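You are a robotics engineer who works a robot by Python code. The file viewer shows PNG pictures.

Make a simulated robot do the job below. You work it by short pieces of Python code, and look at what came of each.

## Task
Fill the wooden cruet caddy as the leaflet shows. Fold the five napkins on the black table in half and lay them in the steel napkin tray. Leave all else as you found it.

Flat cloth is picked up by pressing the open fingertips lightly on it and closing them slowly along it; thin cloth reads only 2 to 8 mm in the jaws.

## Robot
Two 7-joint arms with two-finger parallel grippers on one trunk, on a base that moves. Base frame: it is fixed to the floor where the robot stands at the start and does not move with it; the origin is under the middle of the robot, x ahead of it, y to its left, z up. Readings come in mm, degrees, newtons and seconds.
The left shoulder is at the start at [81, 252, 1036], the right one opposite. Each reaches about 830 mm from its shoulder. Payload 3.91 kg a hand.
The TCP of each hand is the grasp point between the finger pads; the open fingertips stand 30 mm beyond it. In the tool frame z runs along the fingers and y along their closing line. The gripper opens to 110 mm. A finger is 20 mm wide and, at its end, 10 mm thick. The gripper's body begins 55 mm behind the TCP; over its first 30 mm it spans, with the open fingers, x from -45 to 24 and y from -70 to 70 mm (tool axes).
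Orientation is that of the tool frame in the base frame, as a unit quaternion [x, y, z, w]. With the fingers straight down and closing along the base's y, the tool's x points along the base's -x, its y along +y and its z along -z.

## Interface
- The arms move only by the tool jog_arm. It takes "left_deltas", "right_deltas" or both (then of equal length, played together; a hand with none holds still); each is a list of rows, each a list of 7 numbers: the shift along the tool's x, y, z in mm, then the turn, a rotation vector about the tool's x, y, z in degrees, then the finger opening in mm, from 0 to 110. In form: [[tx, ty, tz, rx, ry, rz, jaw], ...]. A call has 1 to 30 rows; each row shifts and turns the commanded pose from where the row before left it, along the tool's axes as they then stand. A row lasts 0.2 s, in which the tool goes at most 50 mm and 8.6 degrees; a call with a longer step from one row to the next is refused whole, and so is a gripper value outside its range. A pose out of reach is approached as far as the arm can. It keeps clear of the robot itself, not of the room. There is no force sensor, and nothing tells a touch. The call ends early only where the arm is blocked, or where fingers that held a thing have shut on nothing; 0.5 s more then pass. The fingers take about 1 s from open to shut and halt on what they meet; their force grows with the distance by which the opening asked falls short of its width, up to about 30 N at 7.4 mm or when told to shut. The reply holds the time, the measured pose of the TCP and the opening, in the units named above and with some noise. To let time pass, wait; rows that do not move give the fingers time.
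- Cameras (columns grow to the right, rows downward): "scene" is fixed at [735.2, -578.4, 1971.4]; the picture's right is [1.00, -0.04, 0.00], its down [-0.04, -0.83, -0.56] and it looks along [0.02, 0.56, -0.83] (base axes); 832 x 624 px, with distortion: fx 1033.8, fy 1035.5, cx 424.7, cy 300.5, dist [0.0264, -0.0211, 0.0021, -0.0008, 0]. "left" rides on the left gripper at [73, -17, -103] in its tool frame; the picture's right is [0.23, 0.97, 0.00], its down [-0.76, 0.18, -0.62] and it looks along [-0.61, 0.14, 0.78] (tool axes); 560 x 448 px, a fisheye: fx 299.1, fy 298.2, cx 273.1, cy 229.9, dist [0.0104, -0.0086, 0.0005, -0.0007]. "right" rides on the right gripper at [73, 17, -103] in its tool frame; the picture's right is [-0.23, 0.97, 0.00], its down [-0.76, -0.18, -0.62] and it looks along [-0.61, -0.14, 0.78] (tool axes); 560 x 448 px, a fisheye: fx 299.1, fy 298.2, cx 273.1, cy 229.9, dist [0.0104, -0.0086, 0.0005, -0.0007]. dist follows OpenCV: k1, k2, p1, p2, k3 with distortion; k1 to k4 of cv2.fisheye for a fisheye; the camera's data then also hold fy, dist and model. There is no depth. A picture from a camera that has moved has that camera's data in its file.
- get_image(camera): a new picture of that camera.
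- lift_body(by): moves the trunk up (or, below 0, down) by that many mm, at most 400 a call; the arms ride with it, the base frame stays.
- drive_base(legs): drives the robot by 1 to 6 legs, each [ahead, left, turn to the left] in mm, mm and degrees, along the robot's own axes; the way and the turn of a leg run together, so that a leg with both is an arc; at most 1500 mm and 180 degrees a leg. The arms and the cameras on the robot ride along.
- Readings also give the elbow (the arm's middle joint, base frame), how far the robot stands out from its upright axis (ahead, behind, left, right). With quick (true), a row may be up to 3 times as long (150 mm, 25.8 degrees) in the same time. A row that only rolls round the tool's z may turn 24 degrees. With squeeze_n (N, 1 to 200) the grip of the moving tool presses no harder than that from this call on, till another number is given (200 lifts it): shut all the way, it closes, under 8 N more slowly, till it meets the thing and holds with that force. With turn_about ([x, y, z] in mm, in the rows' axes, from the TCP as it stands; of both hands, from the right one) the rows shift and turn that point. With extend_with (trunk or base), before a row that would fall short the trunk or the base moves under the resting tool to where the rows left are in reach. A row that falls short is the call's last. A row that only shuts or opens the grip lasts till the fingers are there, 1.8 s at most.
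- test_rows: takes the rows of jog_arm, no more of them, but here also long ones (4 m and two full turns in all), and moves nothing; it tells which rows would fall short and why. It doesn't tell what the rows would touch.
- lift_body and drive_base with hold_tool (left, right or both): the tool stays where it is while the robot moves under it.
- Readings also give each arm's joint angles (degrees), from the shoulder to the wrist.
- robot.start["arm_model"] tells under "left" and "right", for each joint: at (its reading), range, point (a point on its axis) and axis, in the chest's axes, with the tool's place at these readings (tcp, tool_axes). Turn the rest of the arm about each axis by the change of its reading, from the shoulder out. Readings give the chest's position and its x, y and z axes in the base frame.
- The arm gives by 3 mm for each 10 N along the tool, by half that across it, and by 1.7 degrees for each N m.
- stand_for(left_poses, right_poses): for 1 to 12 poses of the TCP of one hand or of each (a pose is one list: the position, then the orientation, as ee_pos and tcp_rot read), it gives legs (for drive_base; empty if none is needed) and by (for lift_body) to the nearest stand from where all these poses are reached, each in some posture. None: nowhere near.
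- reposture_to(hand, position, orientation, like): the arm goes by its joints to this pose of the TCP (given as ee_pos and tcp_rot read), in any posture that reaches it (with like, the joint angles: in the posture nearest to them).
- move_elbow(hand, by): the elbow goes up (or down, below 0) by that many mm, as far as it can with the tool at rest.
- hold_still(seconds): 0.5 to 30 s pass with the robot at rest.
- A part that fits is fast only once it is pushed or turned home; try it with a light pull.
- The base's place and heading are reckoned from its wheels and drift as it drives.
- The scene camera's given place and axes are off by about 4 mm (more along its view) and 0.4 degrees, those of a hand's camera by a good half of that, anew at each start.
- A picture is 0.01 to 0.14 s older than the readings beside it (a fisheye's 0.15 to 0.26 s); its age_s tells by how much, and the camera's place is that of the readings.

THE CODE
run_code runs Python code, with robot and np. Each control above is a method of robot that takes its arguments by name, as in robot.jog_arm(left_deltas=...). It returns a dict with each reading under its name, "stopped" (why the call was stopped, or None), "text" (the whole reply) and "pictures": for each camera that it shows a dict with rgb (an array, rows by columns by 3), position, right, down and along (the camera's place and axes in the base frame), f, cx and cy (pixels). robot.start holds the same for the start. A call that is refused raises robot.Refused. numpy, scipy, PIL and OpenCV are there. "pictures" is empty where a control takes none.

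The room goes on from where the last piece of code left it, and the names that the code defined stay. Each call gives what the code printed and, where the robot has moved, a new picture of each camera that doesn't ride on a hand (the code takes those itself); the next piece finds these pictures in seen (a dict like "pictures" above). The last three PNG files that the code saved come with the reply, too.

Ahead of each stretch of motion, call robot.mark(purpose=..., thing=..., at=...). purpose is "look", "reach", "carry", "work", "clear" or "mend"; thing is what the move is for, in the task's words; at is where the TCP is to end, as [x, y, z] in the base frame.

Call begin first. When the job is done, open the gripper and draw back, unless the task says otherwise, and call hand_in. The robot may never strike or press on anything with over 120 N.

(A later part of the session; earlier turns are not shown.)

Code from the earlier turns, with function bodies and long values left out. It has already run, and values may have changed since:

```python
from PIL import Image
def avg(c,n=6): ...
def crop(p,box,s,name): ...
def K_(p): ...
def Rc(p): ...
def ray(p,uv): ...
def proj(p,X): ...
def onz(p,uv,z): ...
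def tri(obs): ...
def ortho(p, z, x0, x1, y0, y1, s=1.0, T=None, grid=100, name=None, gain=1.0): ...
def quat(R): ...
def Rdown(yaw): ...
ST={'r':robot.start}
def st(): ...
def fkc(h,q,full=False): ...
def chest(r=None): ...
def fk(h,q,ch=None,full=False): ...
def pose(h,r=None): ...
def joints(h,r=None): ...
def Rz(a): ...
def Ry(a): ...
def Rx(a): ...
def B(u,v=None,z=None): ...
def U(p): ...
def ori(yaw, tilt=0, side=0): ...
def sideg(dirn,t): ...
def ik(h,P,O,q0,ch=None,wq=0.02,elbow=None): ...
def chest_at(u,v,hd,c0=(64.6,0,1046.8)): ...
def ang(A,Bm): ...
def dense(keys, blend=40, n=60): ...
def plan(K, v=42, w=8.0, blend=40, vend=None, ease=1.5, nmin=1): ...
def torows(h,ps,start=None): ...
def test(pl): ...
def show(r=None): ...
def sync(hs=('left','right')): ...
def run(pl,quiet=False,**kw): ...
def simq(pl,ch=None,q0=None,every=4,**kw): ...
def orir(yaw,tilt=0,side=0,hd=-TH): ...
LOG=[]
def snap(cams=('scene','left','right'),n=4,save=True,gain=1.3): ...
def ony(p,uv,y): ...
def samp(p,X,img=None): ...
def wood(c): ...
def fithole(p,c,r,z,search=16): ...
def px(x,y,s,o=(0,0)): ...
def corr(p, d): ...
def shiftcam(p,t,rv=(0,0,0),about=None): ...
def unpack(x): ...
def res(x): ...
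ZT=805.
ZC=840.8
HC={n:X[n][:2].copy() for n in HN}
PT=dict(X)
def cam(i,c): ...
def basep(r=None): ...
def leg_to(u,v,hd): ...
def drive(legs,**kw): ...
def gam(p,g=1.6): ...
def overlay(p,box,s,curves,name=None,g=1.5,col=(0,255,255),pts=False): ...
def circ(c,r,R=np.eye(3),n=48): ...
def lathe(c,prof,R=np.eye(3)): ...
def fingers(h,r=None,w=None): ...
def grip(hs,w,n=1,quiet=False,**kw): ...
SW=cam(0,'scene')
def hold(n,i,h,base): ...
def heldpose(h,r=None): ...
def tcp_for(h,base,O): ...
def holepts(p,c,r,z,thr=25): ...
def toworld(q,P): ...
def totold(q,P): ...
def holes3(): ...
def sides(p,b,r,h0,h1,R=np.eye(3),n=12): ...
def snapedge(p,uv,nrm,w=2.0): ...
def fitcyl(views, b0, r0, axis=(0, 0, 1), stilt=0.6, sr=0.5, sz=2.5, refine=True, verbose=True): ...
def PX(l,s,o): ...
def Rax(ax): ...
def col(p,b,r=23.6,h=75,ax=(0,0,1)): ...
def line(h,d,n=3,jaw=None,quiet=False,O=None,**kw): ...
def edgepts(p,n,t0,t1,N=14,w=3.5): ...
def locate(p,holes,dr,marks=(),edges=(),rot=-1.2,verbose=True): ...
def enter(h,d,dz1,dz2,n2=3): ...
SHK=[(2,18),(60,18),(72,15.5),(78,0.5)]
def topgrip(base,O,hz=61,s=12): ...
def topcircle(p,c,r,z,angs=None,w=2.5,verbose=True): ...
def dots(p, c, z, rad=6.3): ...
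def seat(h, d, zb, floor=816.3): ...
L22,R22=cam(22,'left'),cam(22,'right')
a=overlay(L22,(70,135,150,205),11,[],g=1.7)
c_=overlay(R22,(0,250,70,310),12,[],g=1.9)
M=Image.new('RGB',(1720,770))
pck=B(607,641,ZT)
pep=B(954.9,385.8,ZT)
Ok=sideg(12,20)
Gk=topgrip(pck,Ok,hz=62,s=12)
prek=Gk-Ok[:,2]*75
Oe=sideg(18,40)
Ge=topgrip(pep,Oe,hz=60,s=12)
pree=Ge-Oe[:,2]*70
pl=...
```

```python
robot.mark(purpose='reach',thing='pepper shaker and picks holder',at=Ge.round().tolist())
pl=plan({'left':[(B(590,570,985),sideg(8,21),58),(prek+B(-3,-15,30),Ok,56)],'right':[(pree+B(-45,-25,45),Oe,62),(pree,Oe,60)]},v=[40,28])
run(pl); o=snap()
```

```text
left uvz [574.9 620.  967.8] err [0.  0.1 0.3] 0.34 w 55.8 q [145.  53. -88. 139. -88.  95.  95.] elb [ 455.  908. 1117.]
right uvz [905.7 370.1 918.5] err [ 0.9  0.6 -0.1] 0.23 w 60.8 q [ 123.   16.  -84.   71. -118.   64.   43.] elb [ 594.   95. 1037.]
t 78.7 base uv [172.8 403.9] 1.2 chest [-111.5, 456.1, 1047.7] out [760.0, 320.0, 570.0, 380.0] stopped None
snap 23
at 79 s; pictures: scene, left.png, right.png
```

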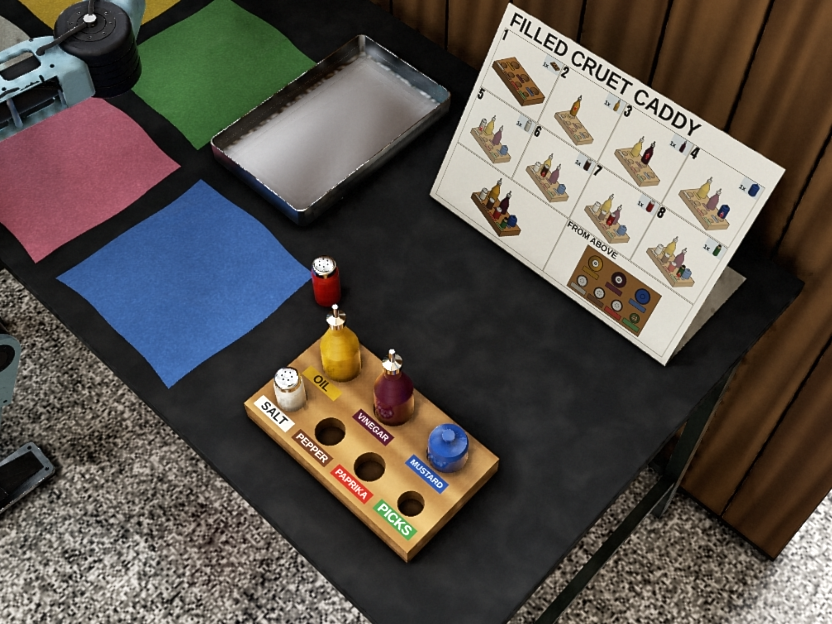

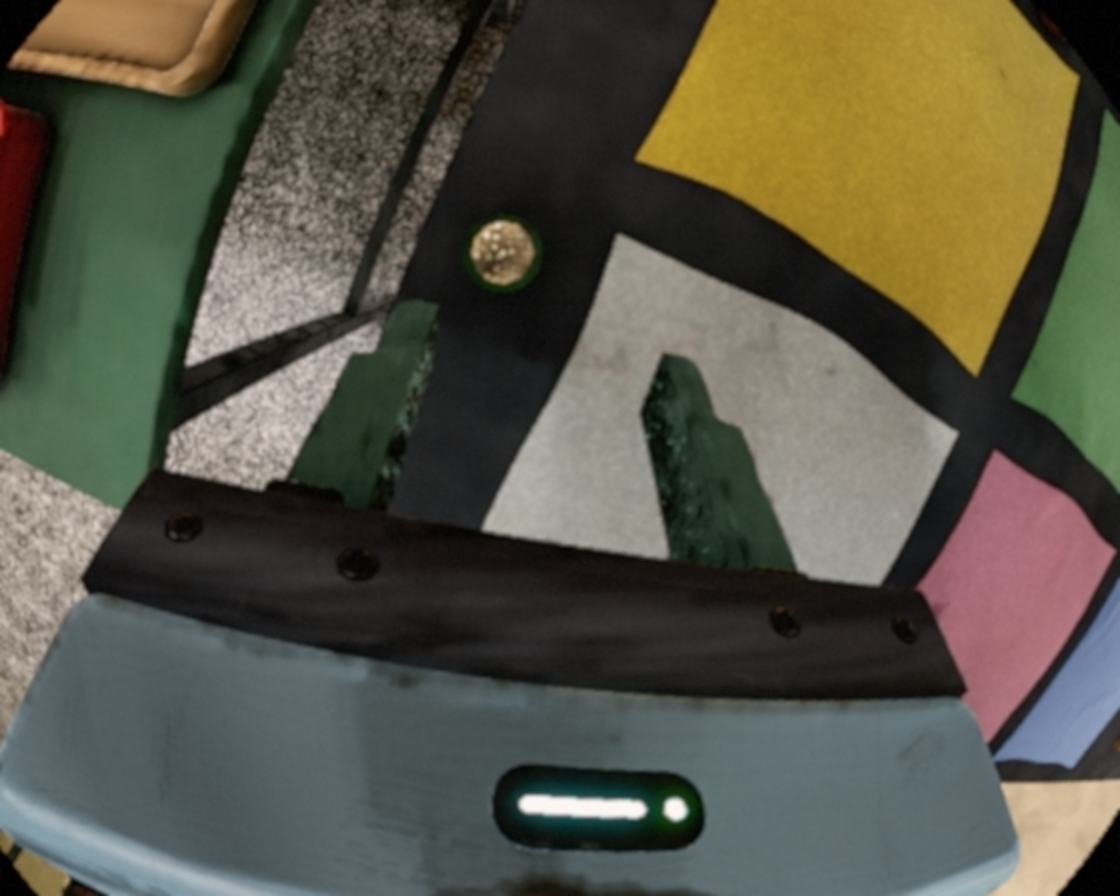

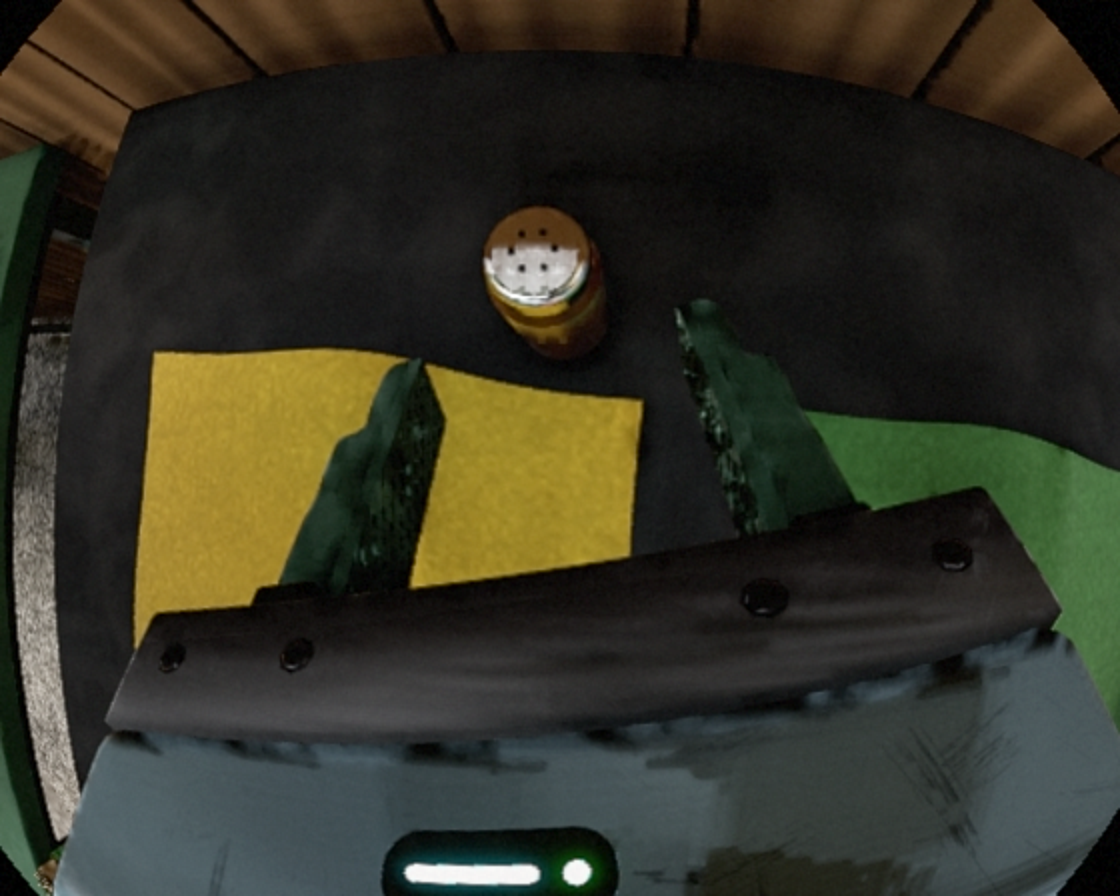

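```python
L23,R23=cam(23,'left'),cam(23,'right')
a=overlay(L23,(0,20,70,230),4.5,[],g=1.8)
t,_=dots(R23,pep,ZT+78.5); pep=np.array([t[0],t[1],ZT])
c,rr=topcircle(L23,onz(L23,px(503,254,2),ZT+60)[0],15,ZT+60,w=1.5); pck=np.array([c[0],c[1],ZT])
b1=overlay(L23,(220,95,285,160),9,[circ(c,rr)],g=1.8); b2=overlay(R23,(225,90,325,190),6,lathe(pep,SHK),g=1.8)
M=Image.new('RGB',(1520,945)); M.paste(a,(0,0)); M.paste(b1,(320,0)); M.paste(b2,(915,0)); M.save('a.png')
for z in (820,860,900): print(z,U(onz(L23,[(24,61),(2,190),(2,55)],z)).round().tolist())
print('picks top',U(tri([(L23,px(501,253,2)),(L22,px(188,348,2))])[0]))
```

```text
dots [957.96, 388.37, 883.5] rad 6.17
circle [606.51, 641.06, 865.0] r 13.42 n 51 mad 0.19
820 [[598.0, 910.0, 820.0], [449.0, 897.0, 820.0], [599.0, 954.0, 820.0]]
860 [[599.0, 871.0, 860.0], [472.0, 860.0, 860.0], [600.0, 909.0, 860.0]]
900 [[600.0, 831.0, 900.0], [494.0, 822.0, 900.0], [600.0, 863.0, 900.0]]
picks top [606.9 642.8 872.8]
at 79 s; pictures: a.png
```

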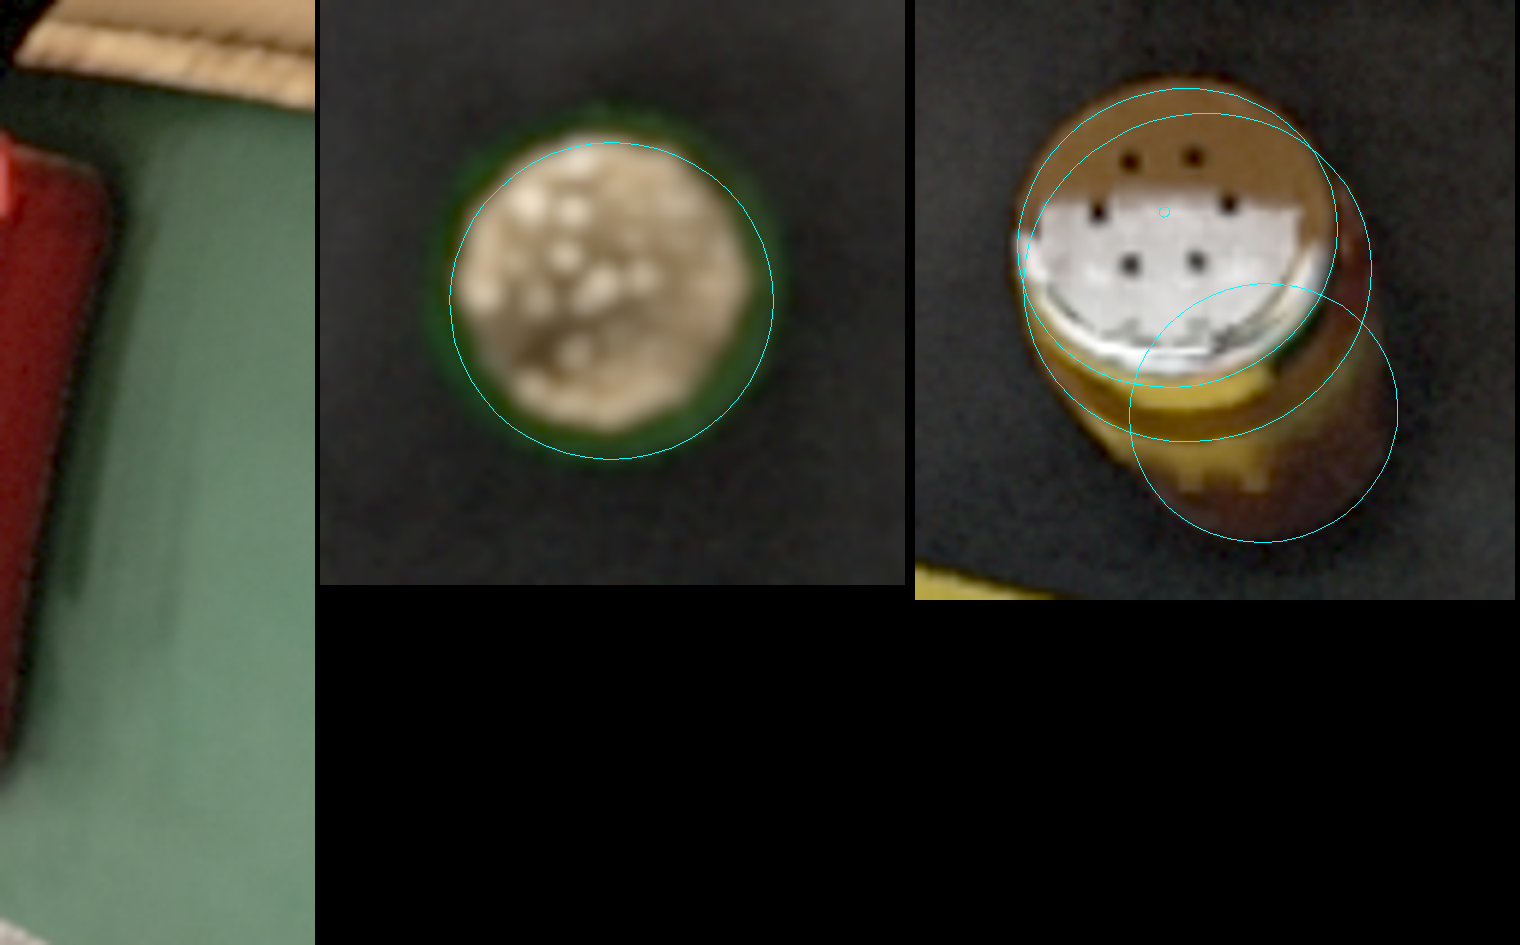

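```python
c=onz(L23,px(287,286,9,(220,95)),ZT+55)[0]; pck=np.array([c[0],c[1],ZT]); print(U(pck))
Gk=topgrip(pck,Ok,hz=62,s=12); Ge=topgrip(pep,Oe,hz=60,s=12)
robot.mark(purpose='reach',thing='picks holder',at=Gk.round().tolist())
r=robot.move_elbow(hand='left',by=45); ST['r']=r; show()
pl=plan({'left':[(Gk-Ok[:,2]*60,Ok,54),(Gk,Ok,48)],'right':[(Ge-Oe[:,2]*42,Oe,58),(Ge,Oe,54)]},v=22)
if test(pl):
    robot.mark(purpose='reach',thing='pepper shaker and picks holder',at=Ge.round().tolist())
    run(pl,quiet=True); grip(['left','right'],0,squeeze_n=20); o=snap(save=False); i=len(LOG)-1
    hold('pck',i,'left',pck); hold('pep',i,'right',pep)
    overlay(cam(i,'left'),(100,60,460,300),3,lathe(pck,[(2,15),(55,15)]),'left.png'); overlay(cam(i,'right'),(100,60,460,300),3,lathe(pep,SHK),'right.png')
```

```text
[607.6 641.9 805. ]
left uvz [574.8 619.7 967.5] err [-0.1 -0.1  0. ] 0.41 w 55.8 q [ 161.   52. -106.  139.  -85.   85.   95.] elb [ 433.  904. 1167.]
right uvz [905.4 369.5 918.7] err [0.7 0.  0.1] 0.23 w 60.8 q [ 123.   16.  -84.   71. -118.   65.   43.] elb [ 594.   95. 1036.]
t 79.6 base uv [172.8 403.9] 1.2 chest [-111.5, 455.9, 1047.4] out [760.0, 320.0, 570.0, 380.0] stopped None
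7 rows: every row is in reach
left uvz [604.  641.3 866.9] err [ 0.4  0.3 -0.1] 0.28 w 28.8 q [ 142.   56. -109.  138. -106.   81.   94.] elb [ 451.  918. 1096.]
right uvz [951.1 386.4 865.2] err [0.4 0.4 0.2] 0.12 w 35.3 q [ 119.    6.  -84.   50. -118.   56.   33.] elb [ 598.  152. 1011.]
t 82.7 base uv [172.8 403.9] 1.2 chest [-111.6, 456.0, 1048.5] out [800.0, 320.0, 580.0, 330.0] stopped None
snap 24
at 83 s; pictures: scene, left.png, right.png
```

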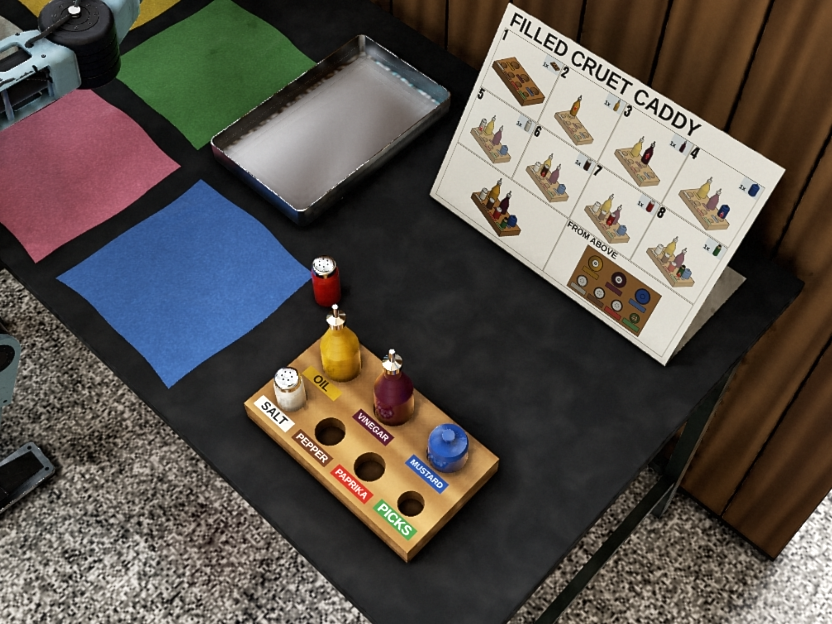

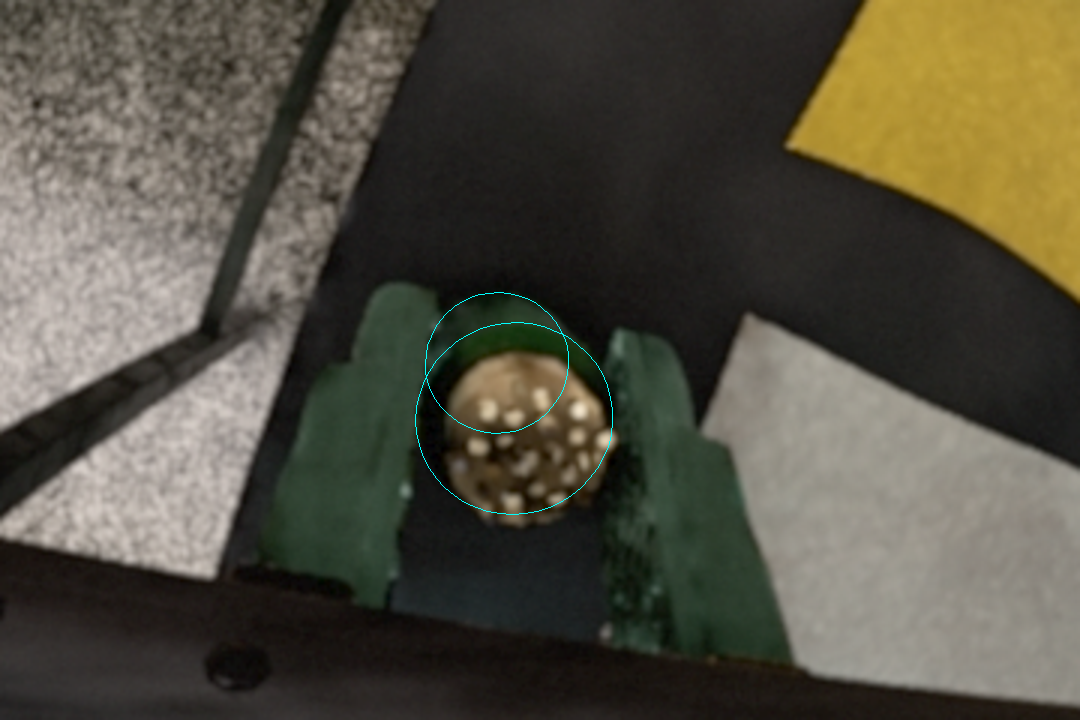

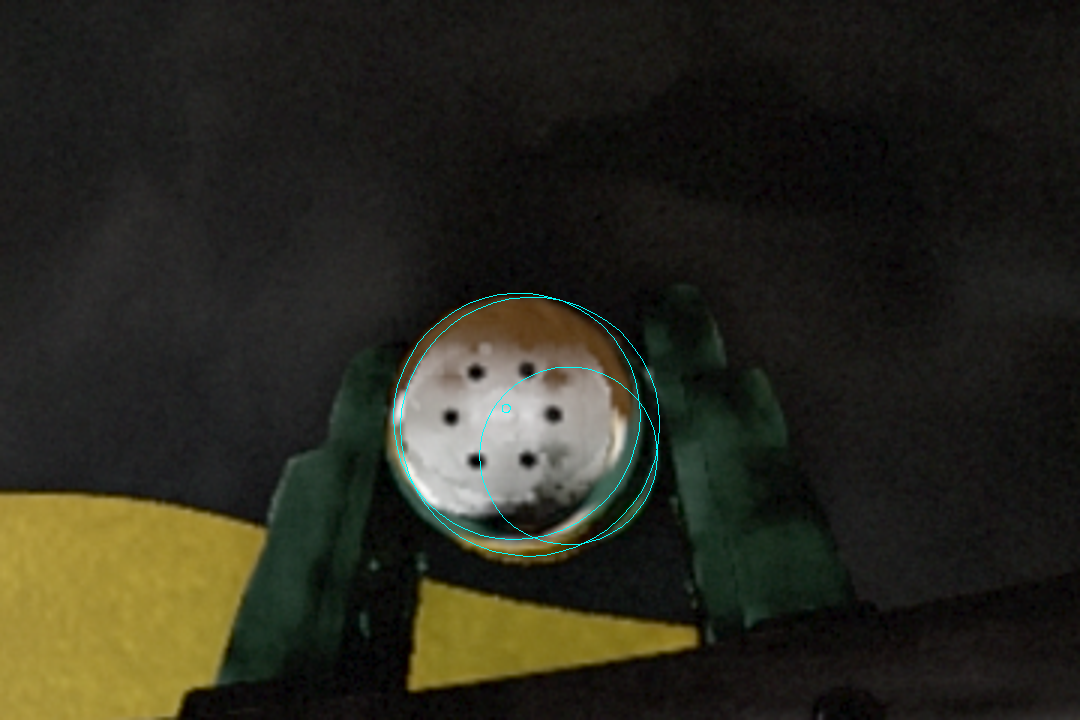

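```python
robot.mark(purpose='carry',thing='pepper shaker and picks holder',at=B(440,-510,1005).round().tolist())
pl=plan({'left':[(Gk+B(0,0,55),Ok,0),(B(630,625,965),sideg(6,20),0),(B(660,600,985),sideg(0,20),0)],
         'right':[(Ge+B(-8,-3,55),Oe,0),(B(780,300,985),sideg(14,40),0),(B(635,245,1005),sideg(10,40),0)]},v=[25,42,42])
if test(pl) and run(pl):
    drive([leg_to(-25,-345,1.0)]); o=snap()
```

```text
12 rows: every row is in reach
left uvz [660.3 600.8 984.7] err [ 0.3  0.8 -0.3] 0.19 w 28.8 q [152.  47. -99. 121. -87.  84.  72.] elb [ 471.  883. 1149.]
right uvz [ 635.3  245.2 1005.2] err [0.3 0.2 0.2] 0.19 w 35.3 q [ 134.   49.  -75.  138. -108.   93.   78.] elb [ 502.  -77. 1089.]
t 86.1 base uv [172.8 403.9] 1.2 chest [-111.4, 456.2, 1047.8] out [540.0, 320.0, 540.0, 560.0] stopped None
left uvz [ 466.1 -152.8  984.5] err [0. 0. 0.] 0.0 w 28.8 q [152.  47. -99. 121. -87.  84.  72.] elb [ 277.  128. 1149.]
right uvz [ 442.2 -507.9 1005. ] err [0. 0. 0.] 0.0 w 35.3 q [ 134.   49.  -75.  138. -108.   93.   78.] elb [ 311. -832. 1089.]
t 93.0 base uv [ -16.9 -355.9] 1.6 chest [282.9, -215.3, 1047.7] out [540.0, 320.0, 540.0, 550.0] stopped None
snap 25
at 93 s; pictures: scene, left.png, right.png
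```

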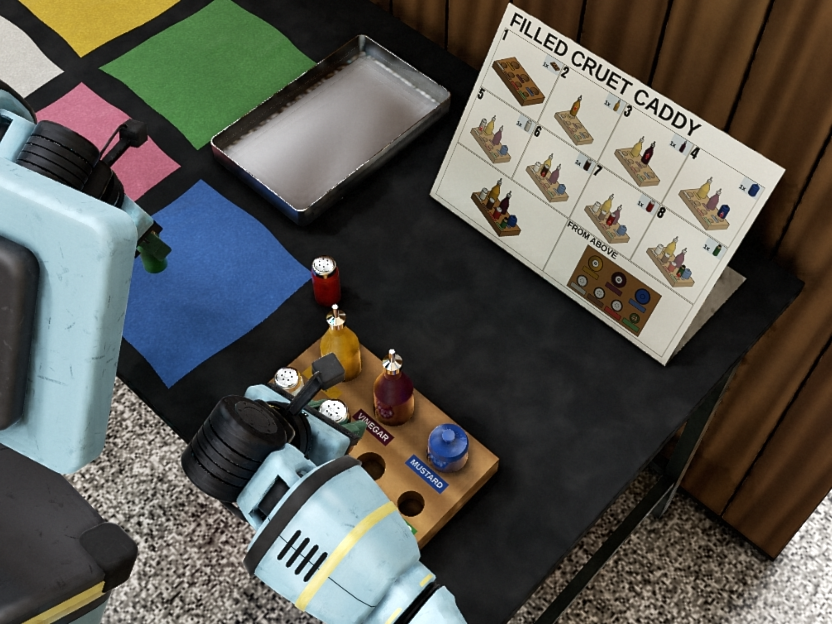

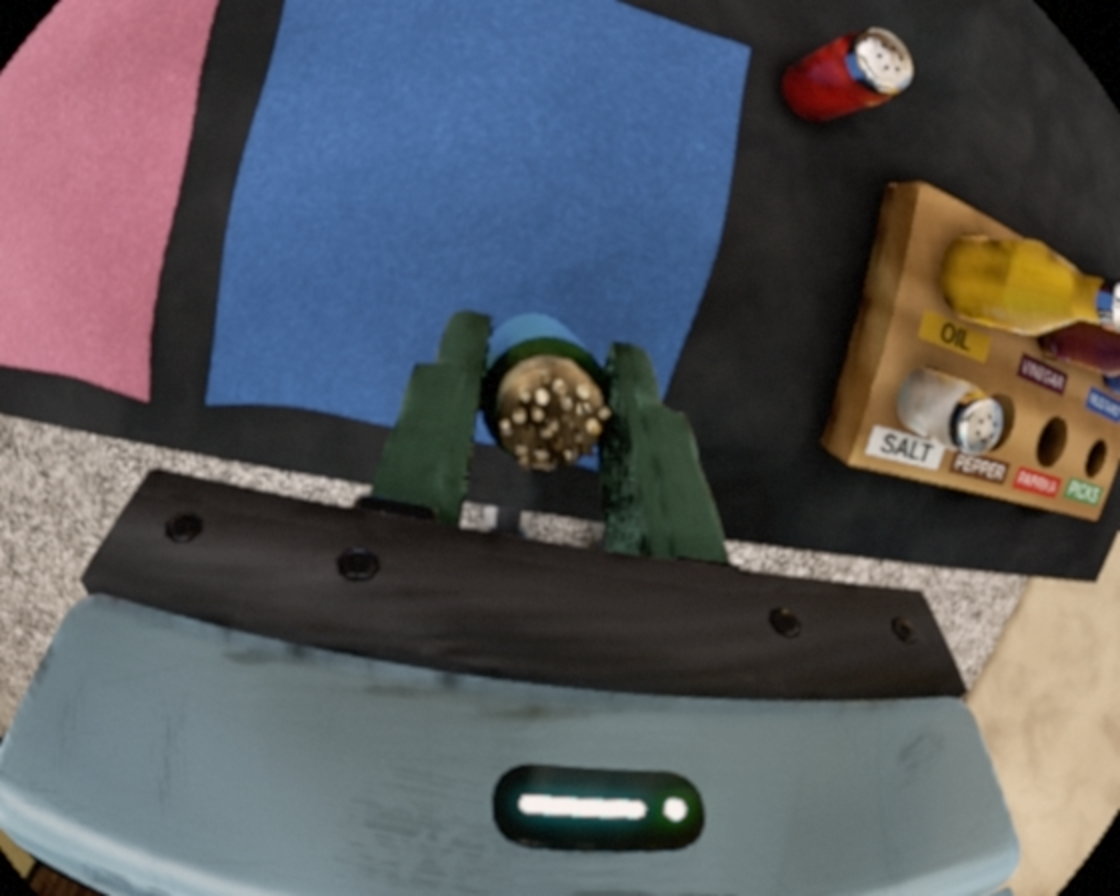

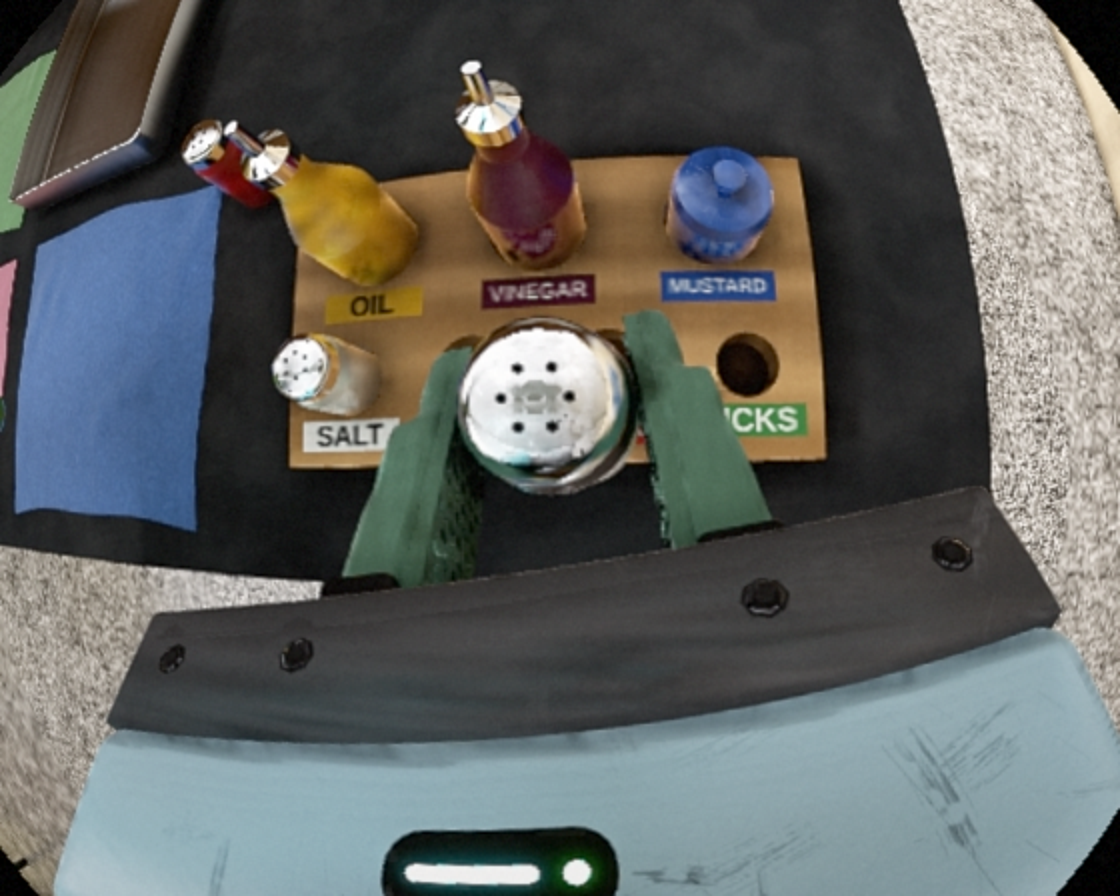

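```python
def relocate(p,holes,marks,edges,rot=-1.5):
    d=np.mean([onz(p,uv,PT[n][2])[0]-PT[n] for n,uv in marks],0)
    q=locate(p,[],d,marks,[],rot=rot,verbose=False); d=-q['x'][:3].copy(); d[2]=0
    return locate(p,holes,d,marks,edges,rot=q['x'][5])
R25=relocate(cam(25,'right'),['picks'],[('cFR',px(797,158,2)),('cNR',px(826,459,2)),('cNL',px(289,467,2))],[('far',.55,.72),('right',.05,.95),('near',.02,.1),('near',.83,.98),('left',.03,.15),('left',.5,.7)])
DR=-R25['x'][:3]*[1,1,0]; ROT=R25['x'][5]
t,_=dots(cam(25,'right'),heldpose('right')[0],heldpose('right')[0][2]+78.5); print('in-hand shift',U(t-heldpose('right')[0]))
hold('pep',25,'right',t-[0,0,78.5])
hP=totold(R25,[*HC['pepper'],ZC]); print(U(hP))
Op=sideg(2+1.6,40); T=tcp_for('right',[hP[0],hP[1],ZC+9],Op)
pl=plan({'right':[(T+B(-6,-6,40),Op,0),(T,Op,0)]},v=[32,18])
if test(pl):
    robot.mark(purpose='carry',thing='pepper shaker',at=(T-[0,0,32]).round().tolist())
    run(pl); o=snap(n=8)
```

```text
cam shift uv [-17.71, -16.67, 0.46] rot [0.56, 0.12, -1.51] bias -0.13 {'picks': 50, 'far': 12, 'right': 14, 'near': 14, 'left': 14} rms 0.42
dots [448.54, -506.43, 1023.31] rad 6.03
in-hand shift [-0.9  0.7 78.5]
[ 483.9 -443.5  840.5]
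7 rows: every row is in reach
left uvz [ 466.2 -153.4  984.6] err [ 0.1 -0.6  0.1] 0.0 w 28.8 q [152.  47. -99. 121. -87.  84.  72.] elb [ 276.  128. 1149.]
right uvz [ 477.3 -445.2  909.9] err [-0.1 -0.8 -0.1] 0.14 w 35.3 q [ 125.   35.  -88.  131. -127.   94.   92.] elb [ 367. -762. 1045.]
t 94.7 base uv [ -16.9 -356.1] 1.6 chest [283.4, -215.6, 1047.3] out [540.0, 320.0, 540.0, 480.0] stopped None
snap 26
at 95 s; pictures: scene, left.png, right.png
```

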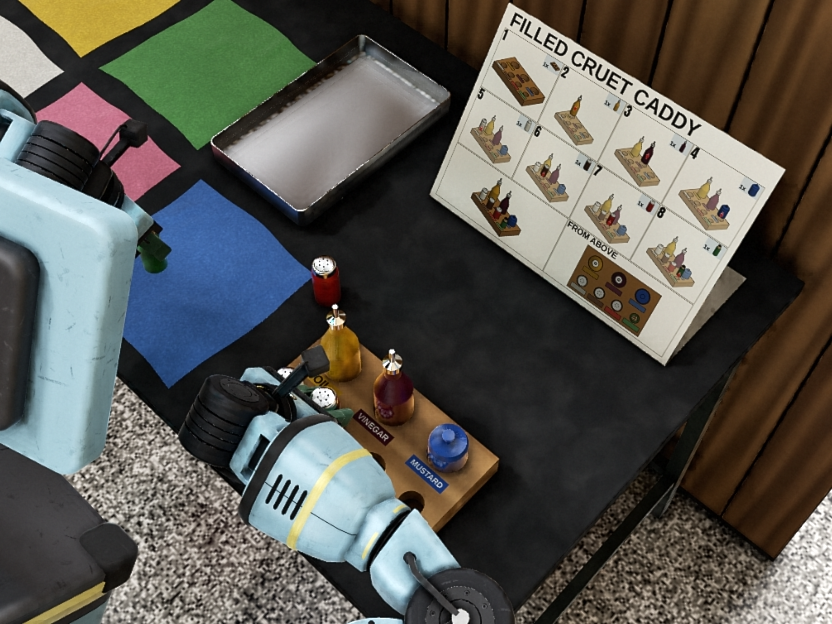

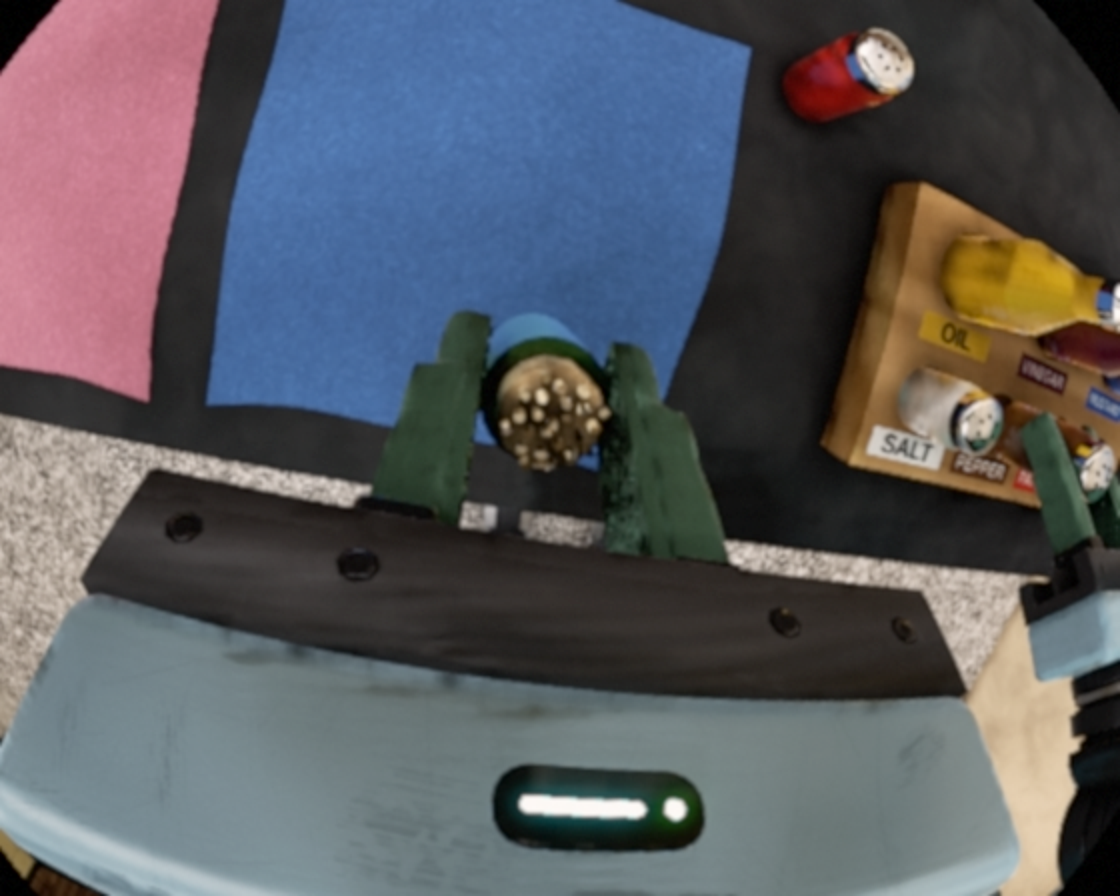

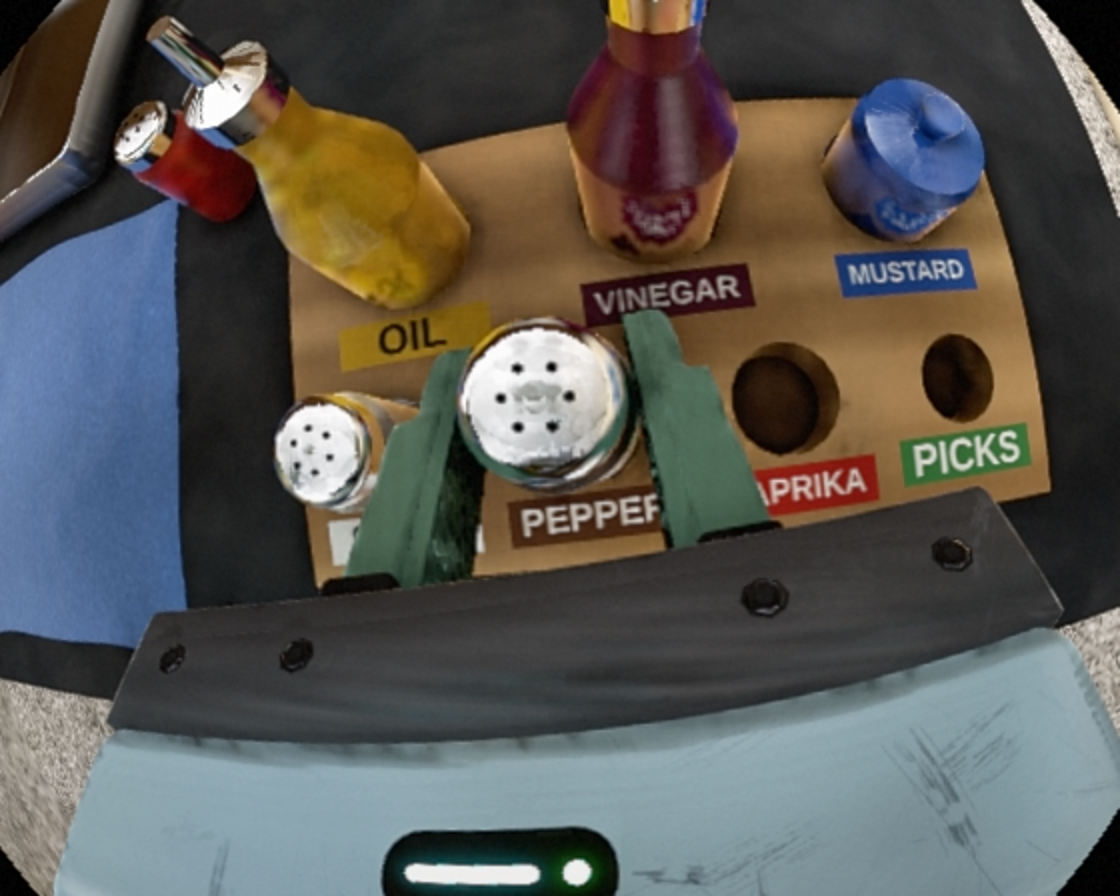

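```python
R26=locate(cam(26,'right'),['paprika','picks'],DR,[('cNR',px(1051,491,2))],[('far',.3,.42),('far',.62,.75),('right',.3,.95),('left',.1,.3),('left',.55,.75),('near',.55,.75)],rot=ROT)
L26=relocate(cam(26,'left'),[],[('cFL',px(920,181,2)),('cNL',px(848,465,2)),('bB',px(751,46,2))],[('far',.02,.2),('left',.05,.95),('near',.55,.97)])
S26=cam(26,'scene')
bt,Rb=heldpose('right'); b=toworld(R26,bt); print('via R',U(b),'via L',U(toworld(L26,bt)),'hole',U([*HC['pepper'],ZC]))
c,D6=dots(R26,b,b[2]+78.5); dots(R26,HC['salt'],817+78.5); print('salt hole',U([*HC['salt'],0])); cs,D6s=dots(S26,b,b[2]+78.5)
print('tri',U(tri([(R26,proj(R26,c)[0]),(S26,proj(S26,cs)[0])])[0]), 'told tilt',np.degrees(U(Rb[:,2])[:2]))
bh=np.array([*HC['pepper'],b[2]+2])
overlay(L26,(440,170,560,270),11,holes3()+col(L26,bh,17.9,60)+[bh[None]+[0,0,76.5]],'b.png')
overlay(S26,(290,370,360,440),12,holes3()+col(S26,bh,17.9,60)+[bh[None]+[0,0,76.5]]+[d[None] for d in D6s],'c.png')
overlay(R26,(120,130,440,310),5,holes3()+[d[None] for d in D6]+[bh[None]+[0,0,76.5]],'a.png')
```

```text
cam shift uv [-19.31, -14.57, 5.68] rot [-0.0, -0.33, -1.35] bias 0.07 {'paprika': 52, 'picks': 56, 'far': 13, 'right': 14, 'left': 14, 'near': 14} rms 0.77
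cam shift uv [-21.24, -15.46, -2.81] rot [-0.11, 0.03, -1.28] bias 0.0 {'far': 14, 'left': 14, 'near': 14} rms 0.32
via R [ 465.1 -456.9  854.9] via L [ 463.2 -457.8  847. ] hole [ 467.1 -458.1  840.8]
dots [464.75, -457.07, 933.45] rad 6.03
dots [466.46, -389.86, 895.5] rad 6.15
salt hole [ 467.6 -390.     0. ]
dots [464.57, -458.82, 933.45] rad 5.94
tri [ 465.7 -456.6  929. ] told tilt [ 0.  -0.3]
at 95 s; pictures: b.png, c.png, a.png
```

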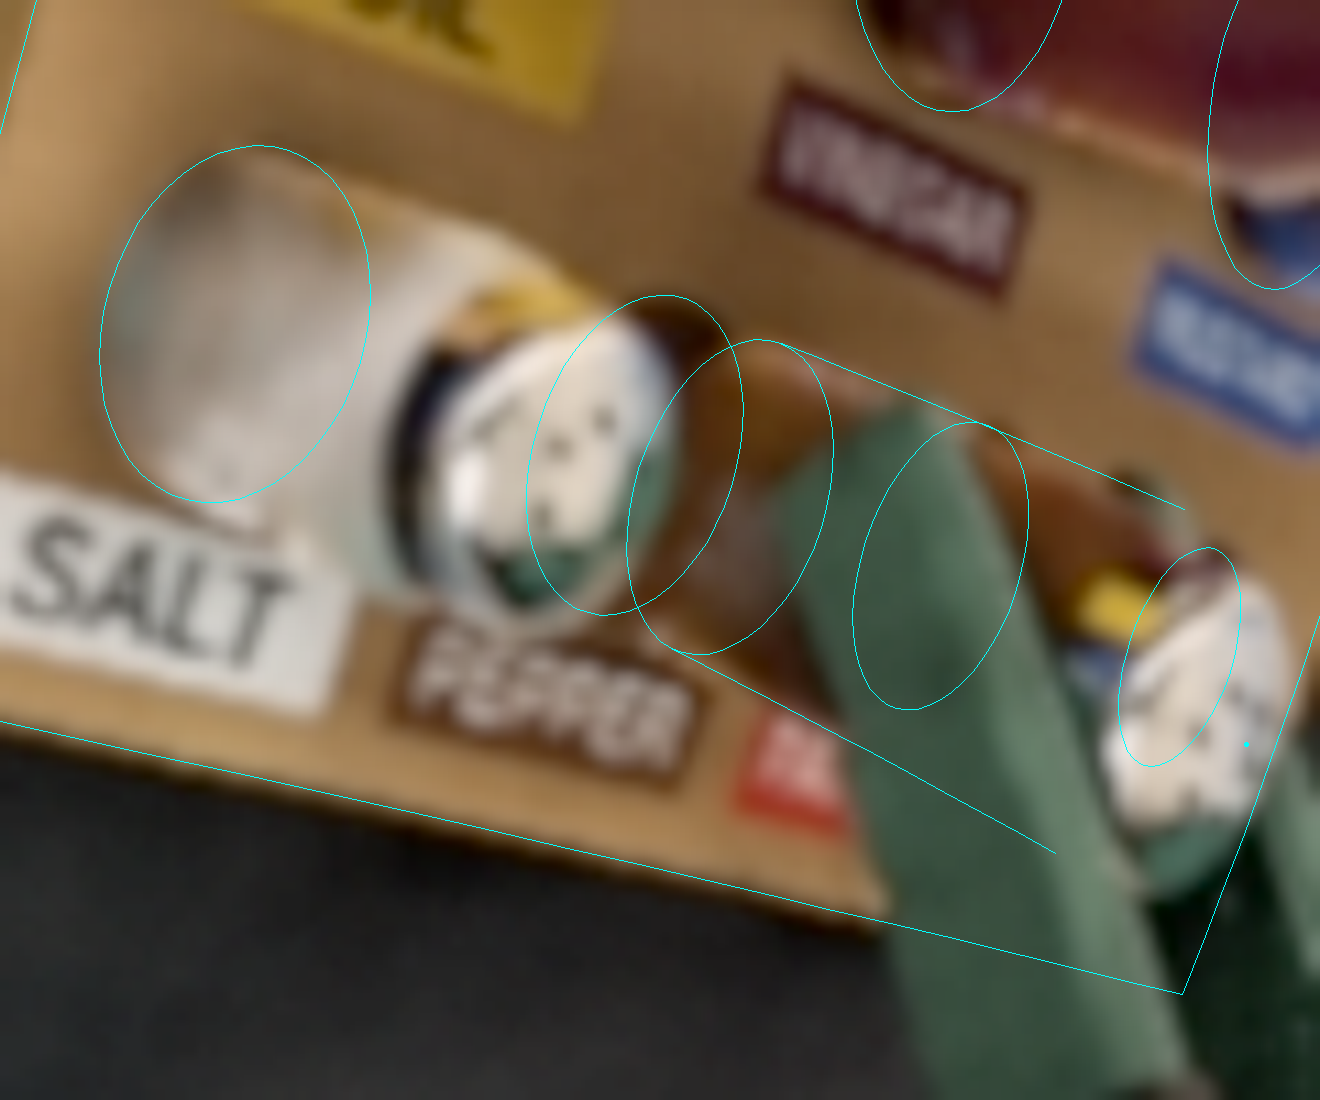

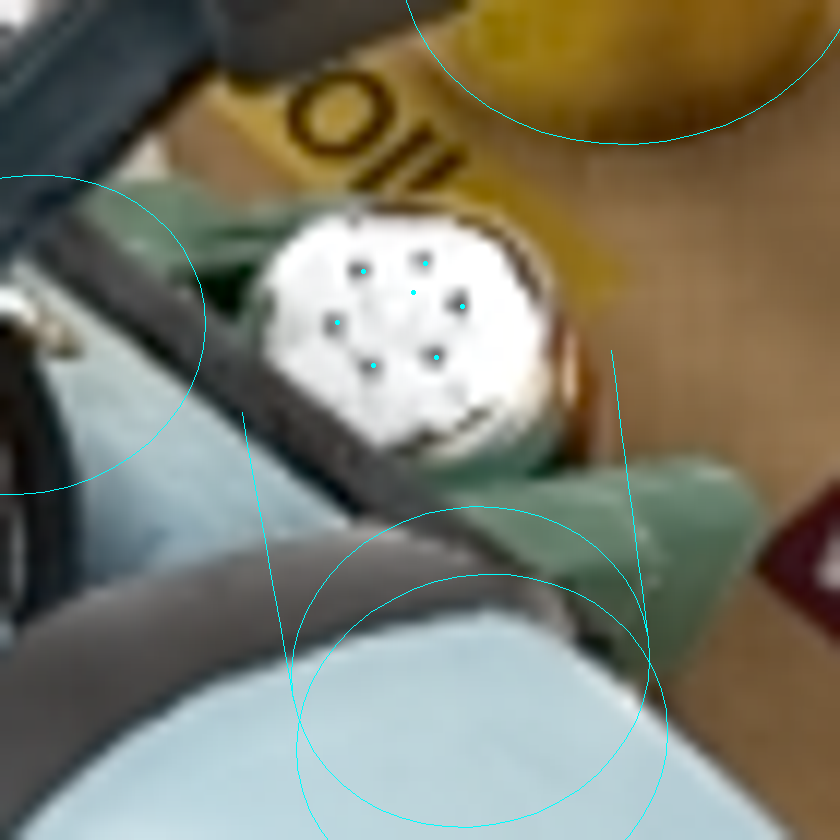

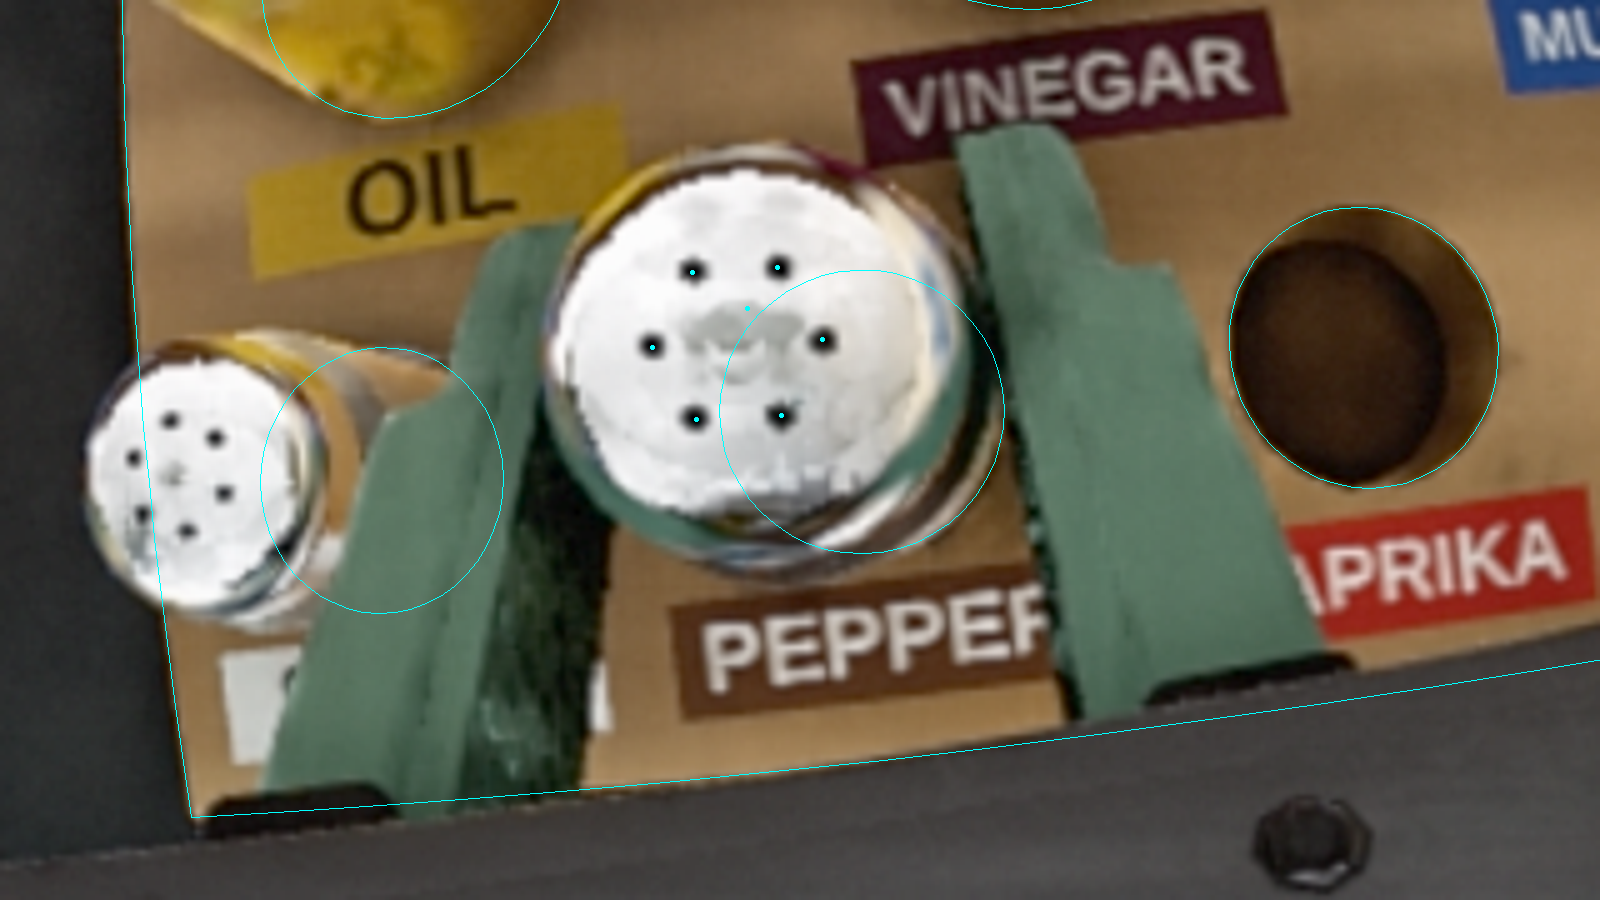

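```python
for n,xy in {'oTL':(419,304),'oTR':(592,456),'oBL':(366,349),'oBR':(543,504),'vTL':(692,542),'vTR':(876,701),'vBR':(828,749),'vBL':(644,586),'peTL':(360,653),'peBL':(310,699),'peTR':(541,816),'peBR':(492,864),'paTR':(762,1017),'paBR':(712,1067),'paTL':(574,847),'paBL':(524,894),'sTL':(156,466),'sBL':(102,515),'mTL':(983,793),'mBL':(934,840),'mTR':(1177,964),'mBR':(1129,1013),'kTL':(806,1039),'kBL':(757,1087),'kTR':(1002,1218),'kBR':(954,1270)}.items():
    PT[n]=onz(SW,px(*xy,5.5,(235,310)),ZC)[0]
mk=[(n,px(x,y,5,(120,130))) for n,x,y in [('oTL',247,175),('oTR',620,103),('oBL',257,279),('vTL',851,62),('vTR',1269,8),('vBR',1289,114),('peTL',669,605),('peBL',683,721),('paTR',1587,486),('paBR',1595,596),('sTL',221,655),('sBL',233,765)]]+[('cNR',px(1051,491,2))]
R26=locate(cam(26,'right'),['paprika','picks'],DR,mk,[('far',.3,.42),('far',.62,.75),('right',.3,.95),('left',.03,.12),('left',.45,.72),('near',.6,.72)],rot=ROT)
print([(n,U(onz(R26,uv,ZC)[0]-PT[n])[:2].round(1).tolist()) for n,uv in mk])
b=toworld(R26,bt); c,D6=dots(R26,b,b[2]+78.5); dots(R26,HC['salt'],817+78.5)
print('tri',tri([(R26,proj(R26,c)[0]),(S26,proj(S26,cs)[0])]),U(tri([(R26,proj(R26,c)[0]),(S26,proj(S26,cs)[0])])[0]))
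S22=cam(22,'scene'); dots(S22,HC['salt'],817+78.5)
print('paprika on table',end=' '); dots(S22,PT['papT'],ZT+78.5)
```

```text
cam shift uv [-19.22, -14.56, 5.68] rot [-0.08, -0.22, -1.39] bias 0.09 {'paprika': 51, 'picks': 56, 'far': 13, 'right': 14, 'left': 14, 'near': 14} rms 0.59
[('oTL', [-0.0, 0.1]), ('oTR', [-0.4, -0.1]), ('oBL', [0.3, -0.5]), ('vTL', [-0.2, -0.4]), ('vTR', [-0.2, -0.7]), ('vBR', [0.1, -0.1]), ('peTL', [-0.1, -0.4]), ('peBL', [-0.6, 0.0]), ('paTR', [-0.2, -0.4]), ('paBR', [0.1, 0.5]), ('sTL', [-0.5, -0.2]), ('sBL', [-0.2, 0.9]), ('cNR', [-0.1, -0.1])]
dots [465.06, -457.03, 933.63] rad 6.02
dots [466.77, -389.68, 895.5] rad 6.16
tri (array([652.3,   4.6, 928.3]), array([0.3, 0.3])) [ 466.1 -456.4  928.3]
dots [466.87, -389.87, 895.5] rad 6.0
paprika on table dots [619.38, -294.78, 883.5] rad 6.01
at 95 s; pictures: none, as the robot has not moved
```

```python
mkL=[(n,px(x,y,11,(440,170))) for n,x,y in [('oBR',578,127),('vTL',787,72),('vBL',755,192),('vBR',1003,300),('vTR',1032,185),('peBL',383,718),('peBR',680,795),('paBL',728,803),('mTL',1165,257),('mBL',1130,360)]]+[('cFL',px(920,181,2)),('cNL',px(848,465,2))]
L26=locate(cam(26,'left'),[],-L26['x'][:3]*[1,1,0],mkL,[('far',.02,.2),('left',.05,.95),('near',.55,.97)],rot=-1.3)
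print([(n,U(onz(L26,uv,ZC)[0]-PT[n])[:2].round(1).tolist()) for n,uv in mkL])
for z in (928,930,932):
    print(z); a_,_=dots(L26,[*HC['pepper'],0],z); dots(R26,b,z); dots(S26,b,z)
dots(L26,HC['salt'],895.5)
bh=B(465.6,-456.8,853.5)
overlay(L26,(480,190,560,260),16,holes3()+col(L26,bh,17.9,60)+[bh[None]+[0,0,76.5]],'b.png',g=1.2)
```

```text
cam shift uv [-21.54, -15.56, -3.29] rot [-0.01, 0.2, -1.46] bias 0.0 {'far': 14, 'left': 14, 'near': 14} rms 0.41
[('oBR', [0.3, 0.3]), ('vTL', [-0.6, -1.5]), ('vBL', [0.3, -1.5]), ('vBR', [1.1, 0.8]), ('vTR', [0.3, 1.0]), ('peBL', [0.9, -0.6]), ('peBR', [0.3, 0.1]), ('paBL', [0.9, 0.1]), ('mTL', [-0.1, -2.6]), ('mBL', [0.9, -1.2]), ('cFL', [-0.4, 0.5]), ('cNL', [-0.2, 0.9])]
928
dots [460.98, -468.23, 928.0] rad 9.08
dots [465.88, -456.19, 928.0] rad 6.36
dots [466.38, -456.31, 928.0] rad 6.01
930
dots [463.95, -460.96, 930.0] rad 7.52
dots [465.58, -456.49, 930.0] rad 6.24
dots [465.74, -457.35, 930.0] rad 5.89
932
dots [463.59, -471.7, 932.0] rad 5.83
dots [465.29, -456.79, 932.0] rad 6.12
dots [465.03, -458.05, 932.0] rad 6.04
dots [466.51, -389.75, 895.5] rad 6.88
at 95 s; pictures: b.png
```

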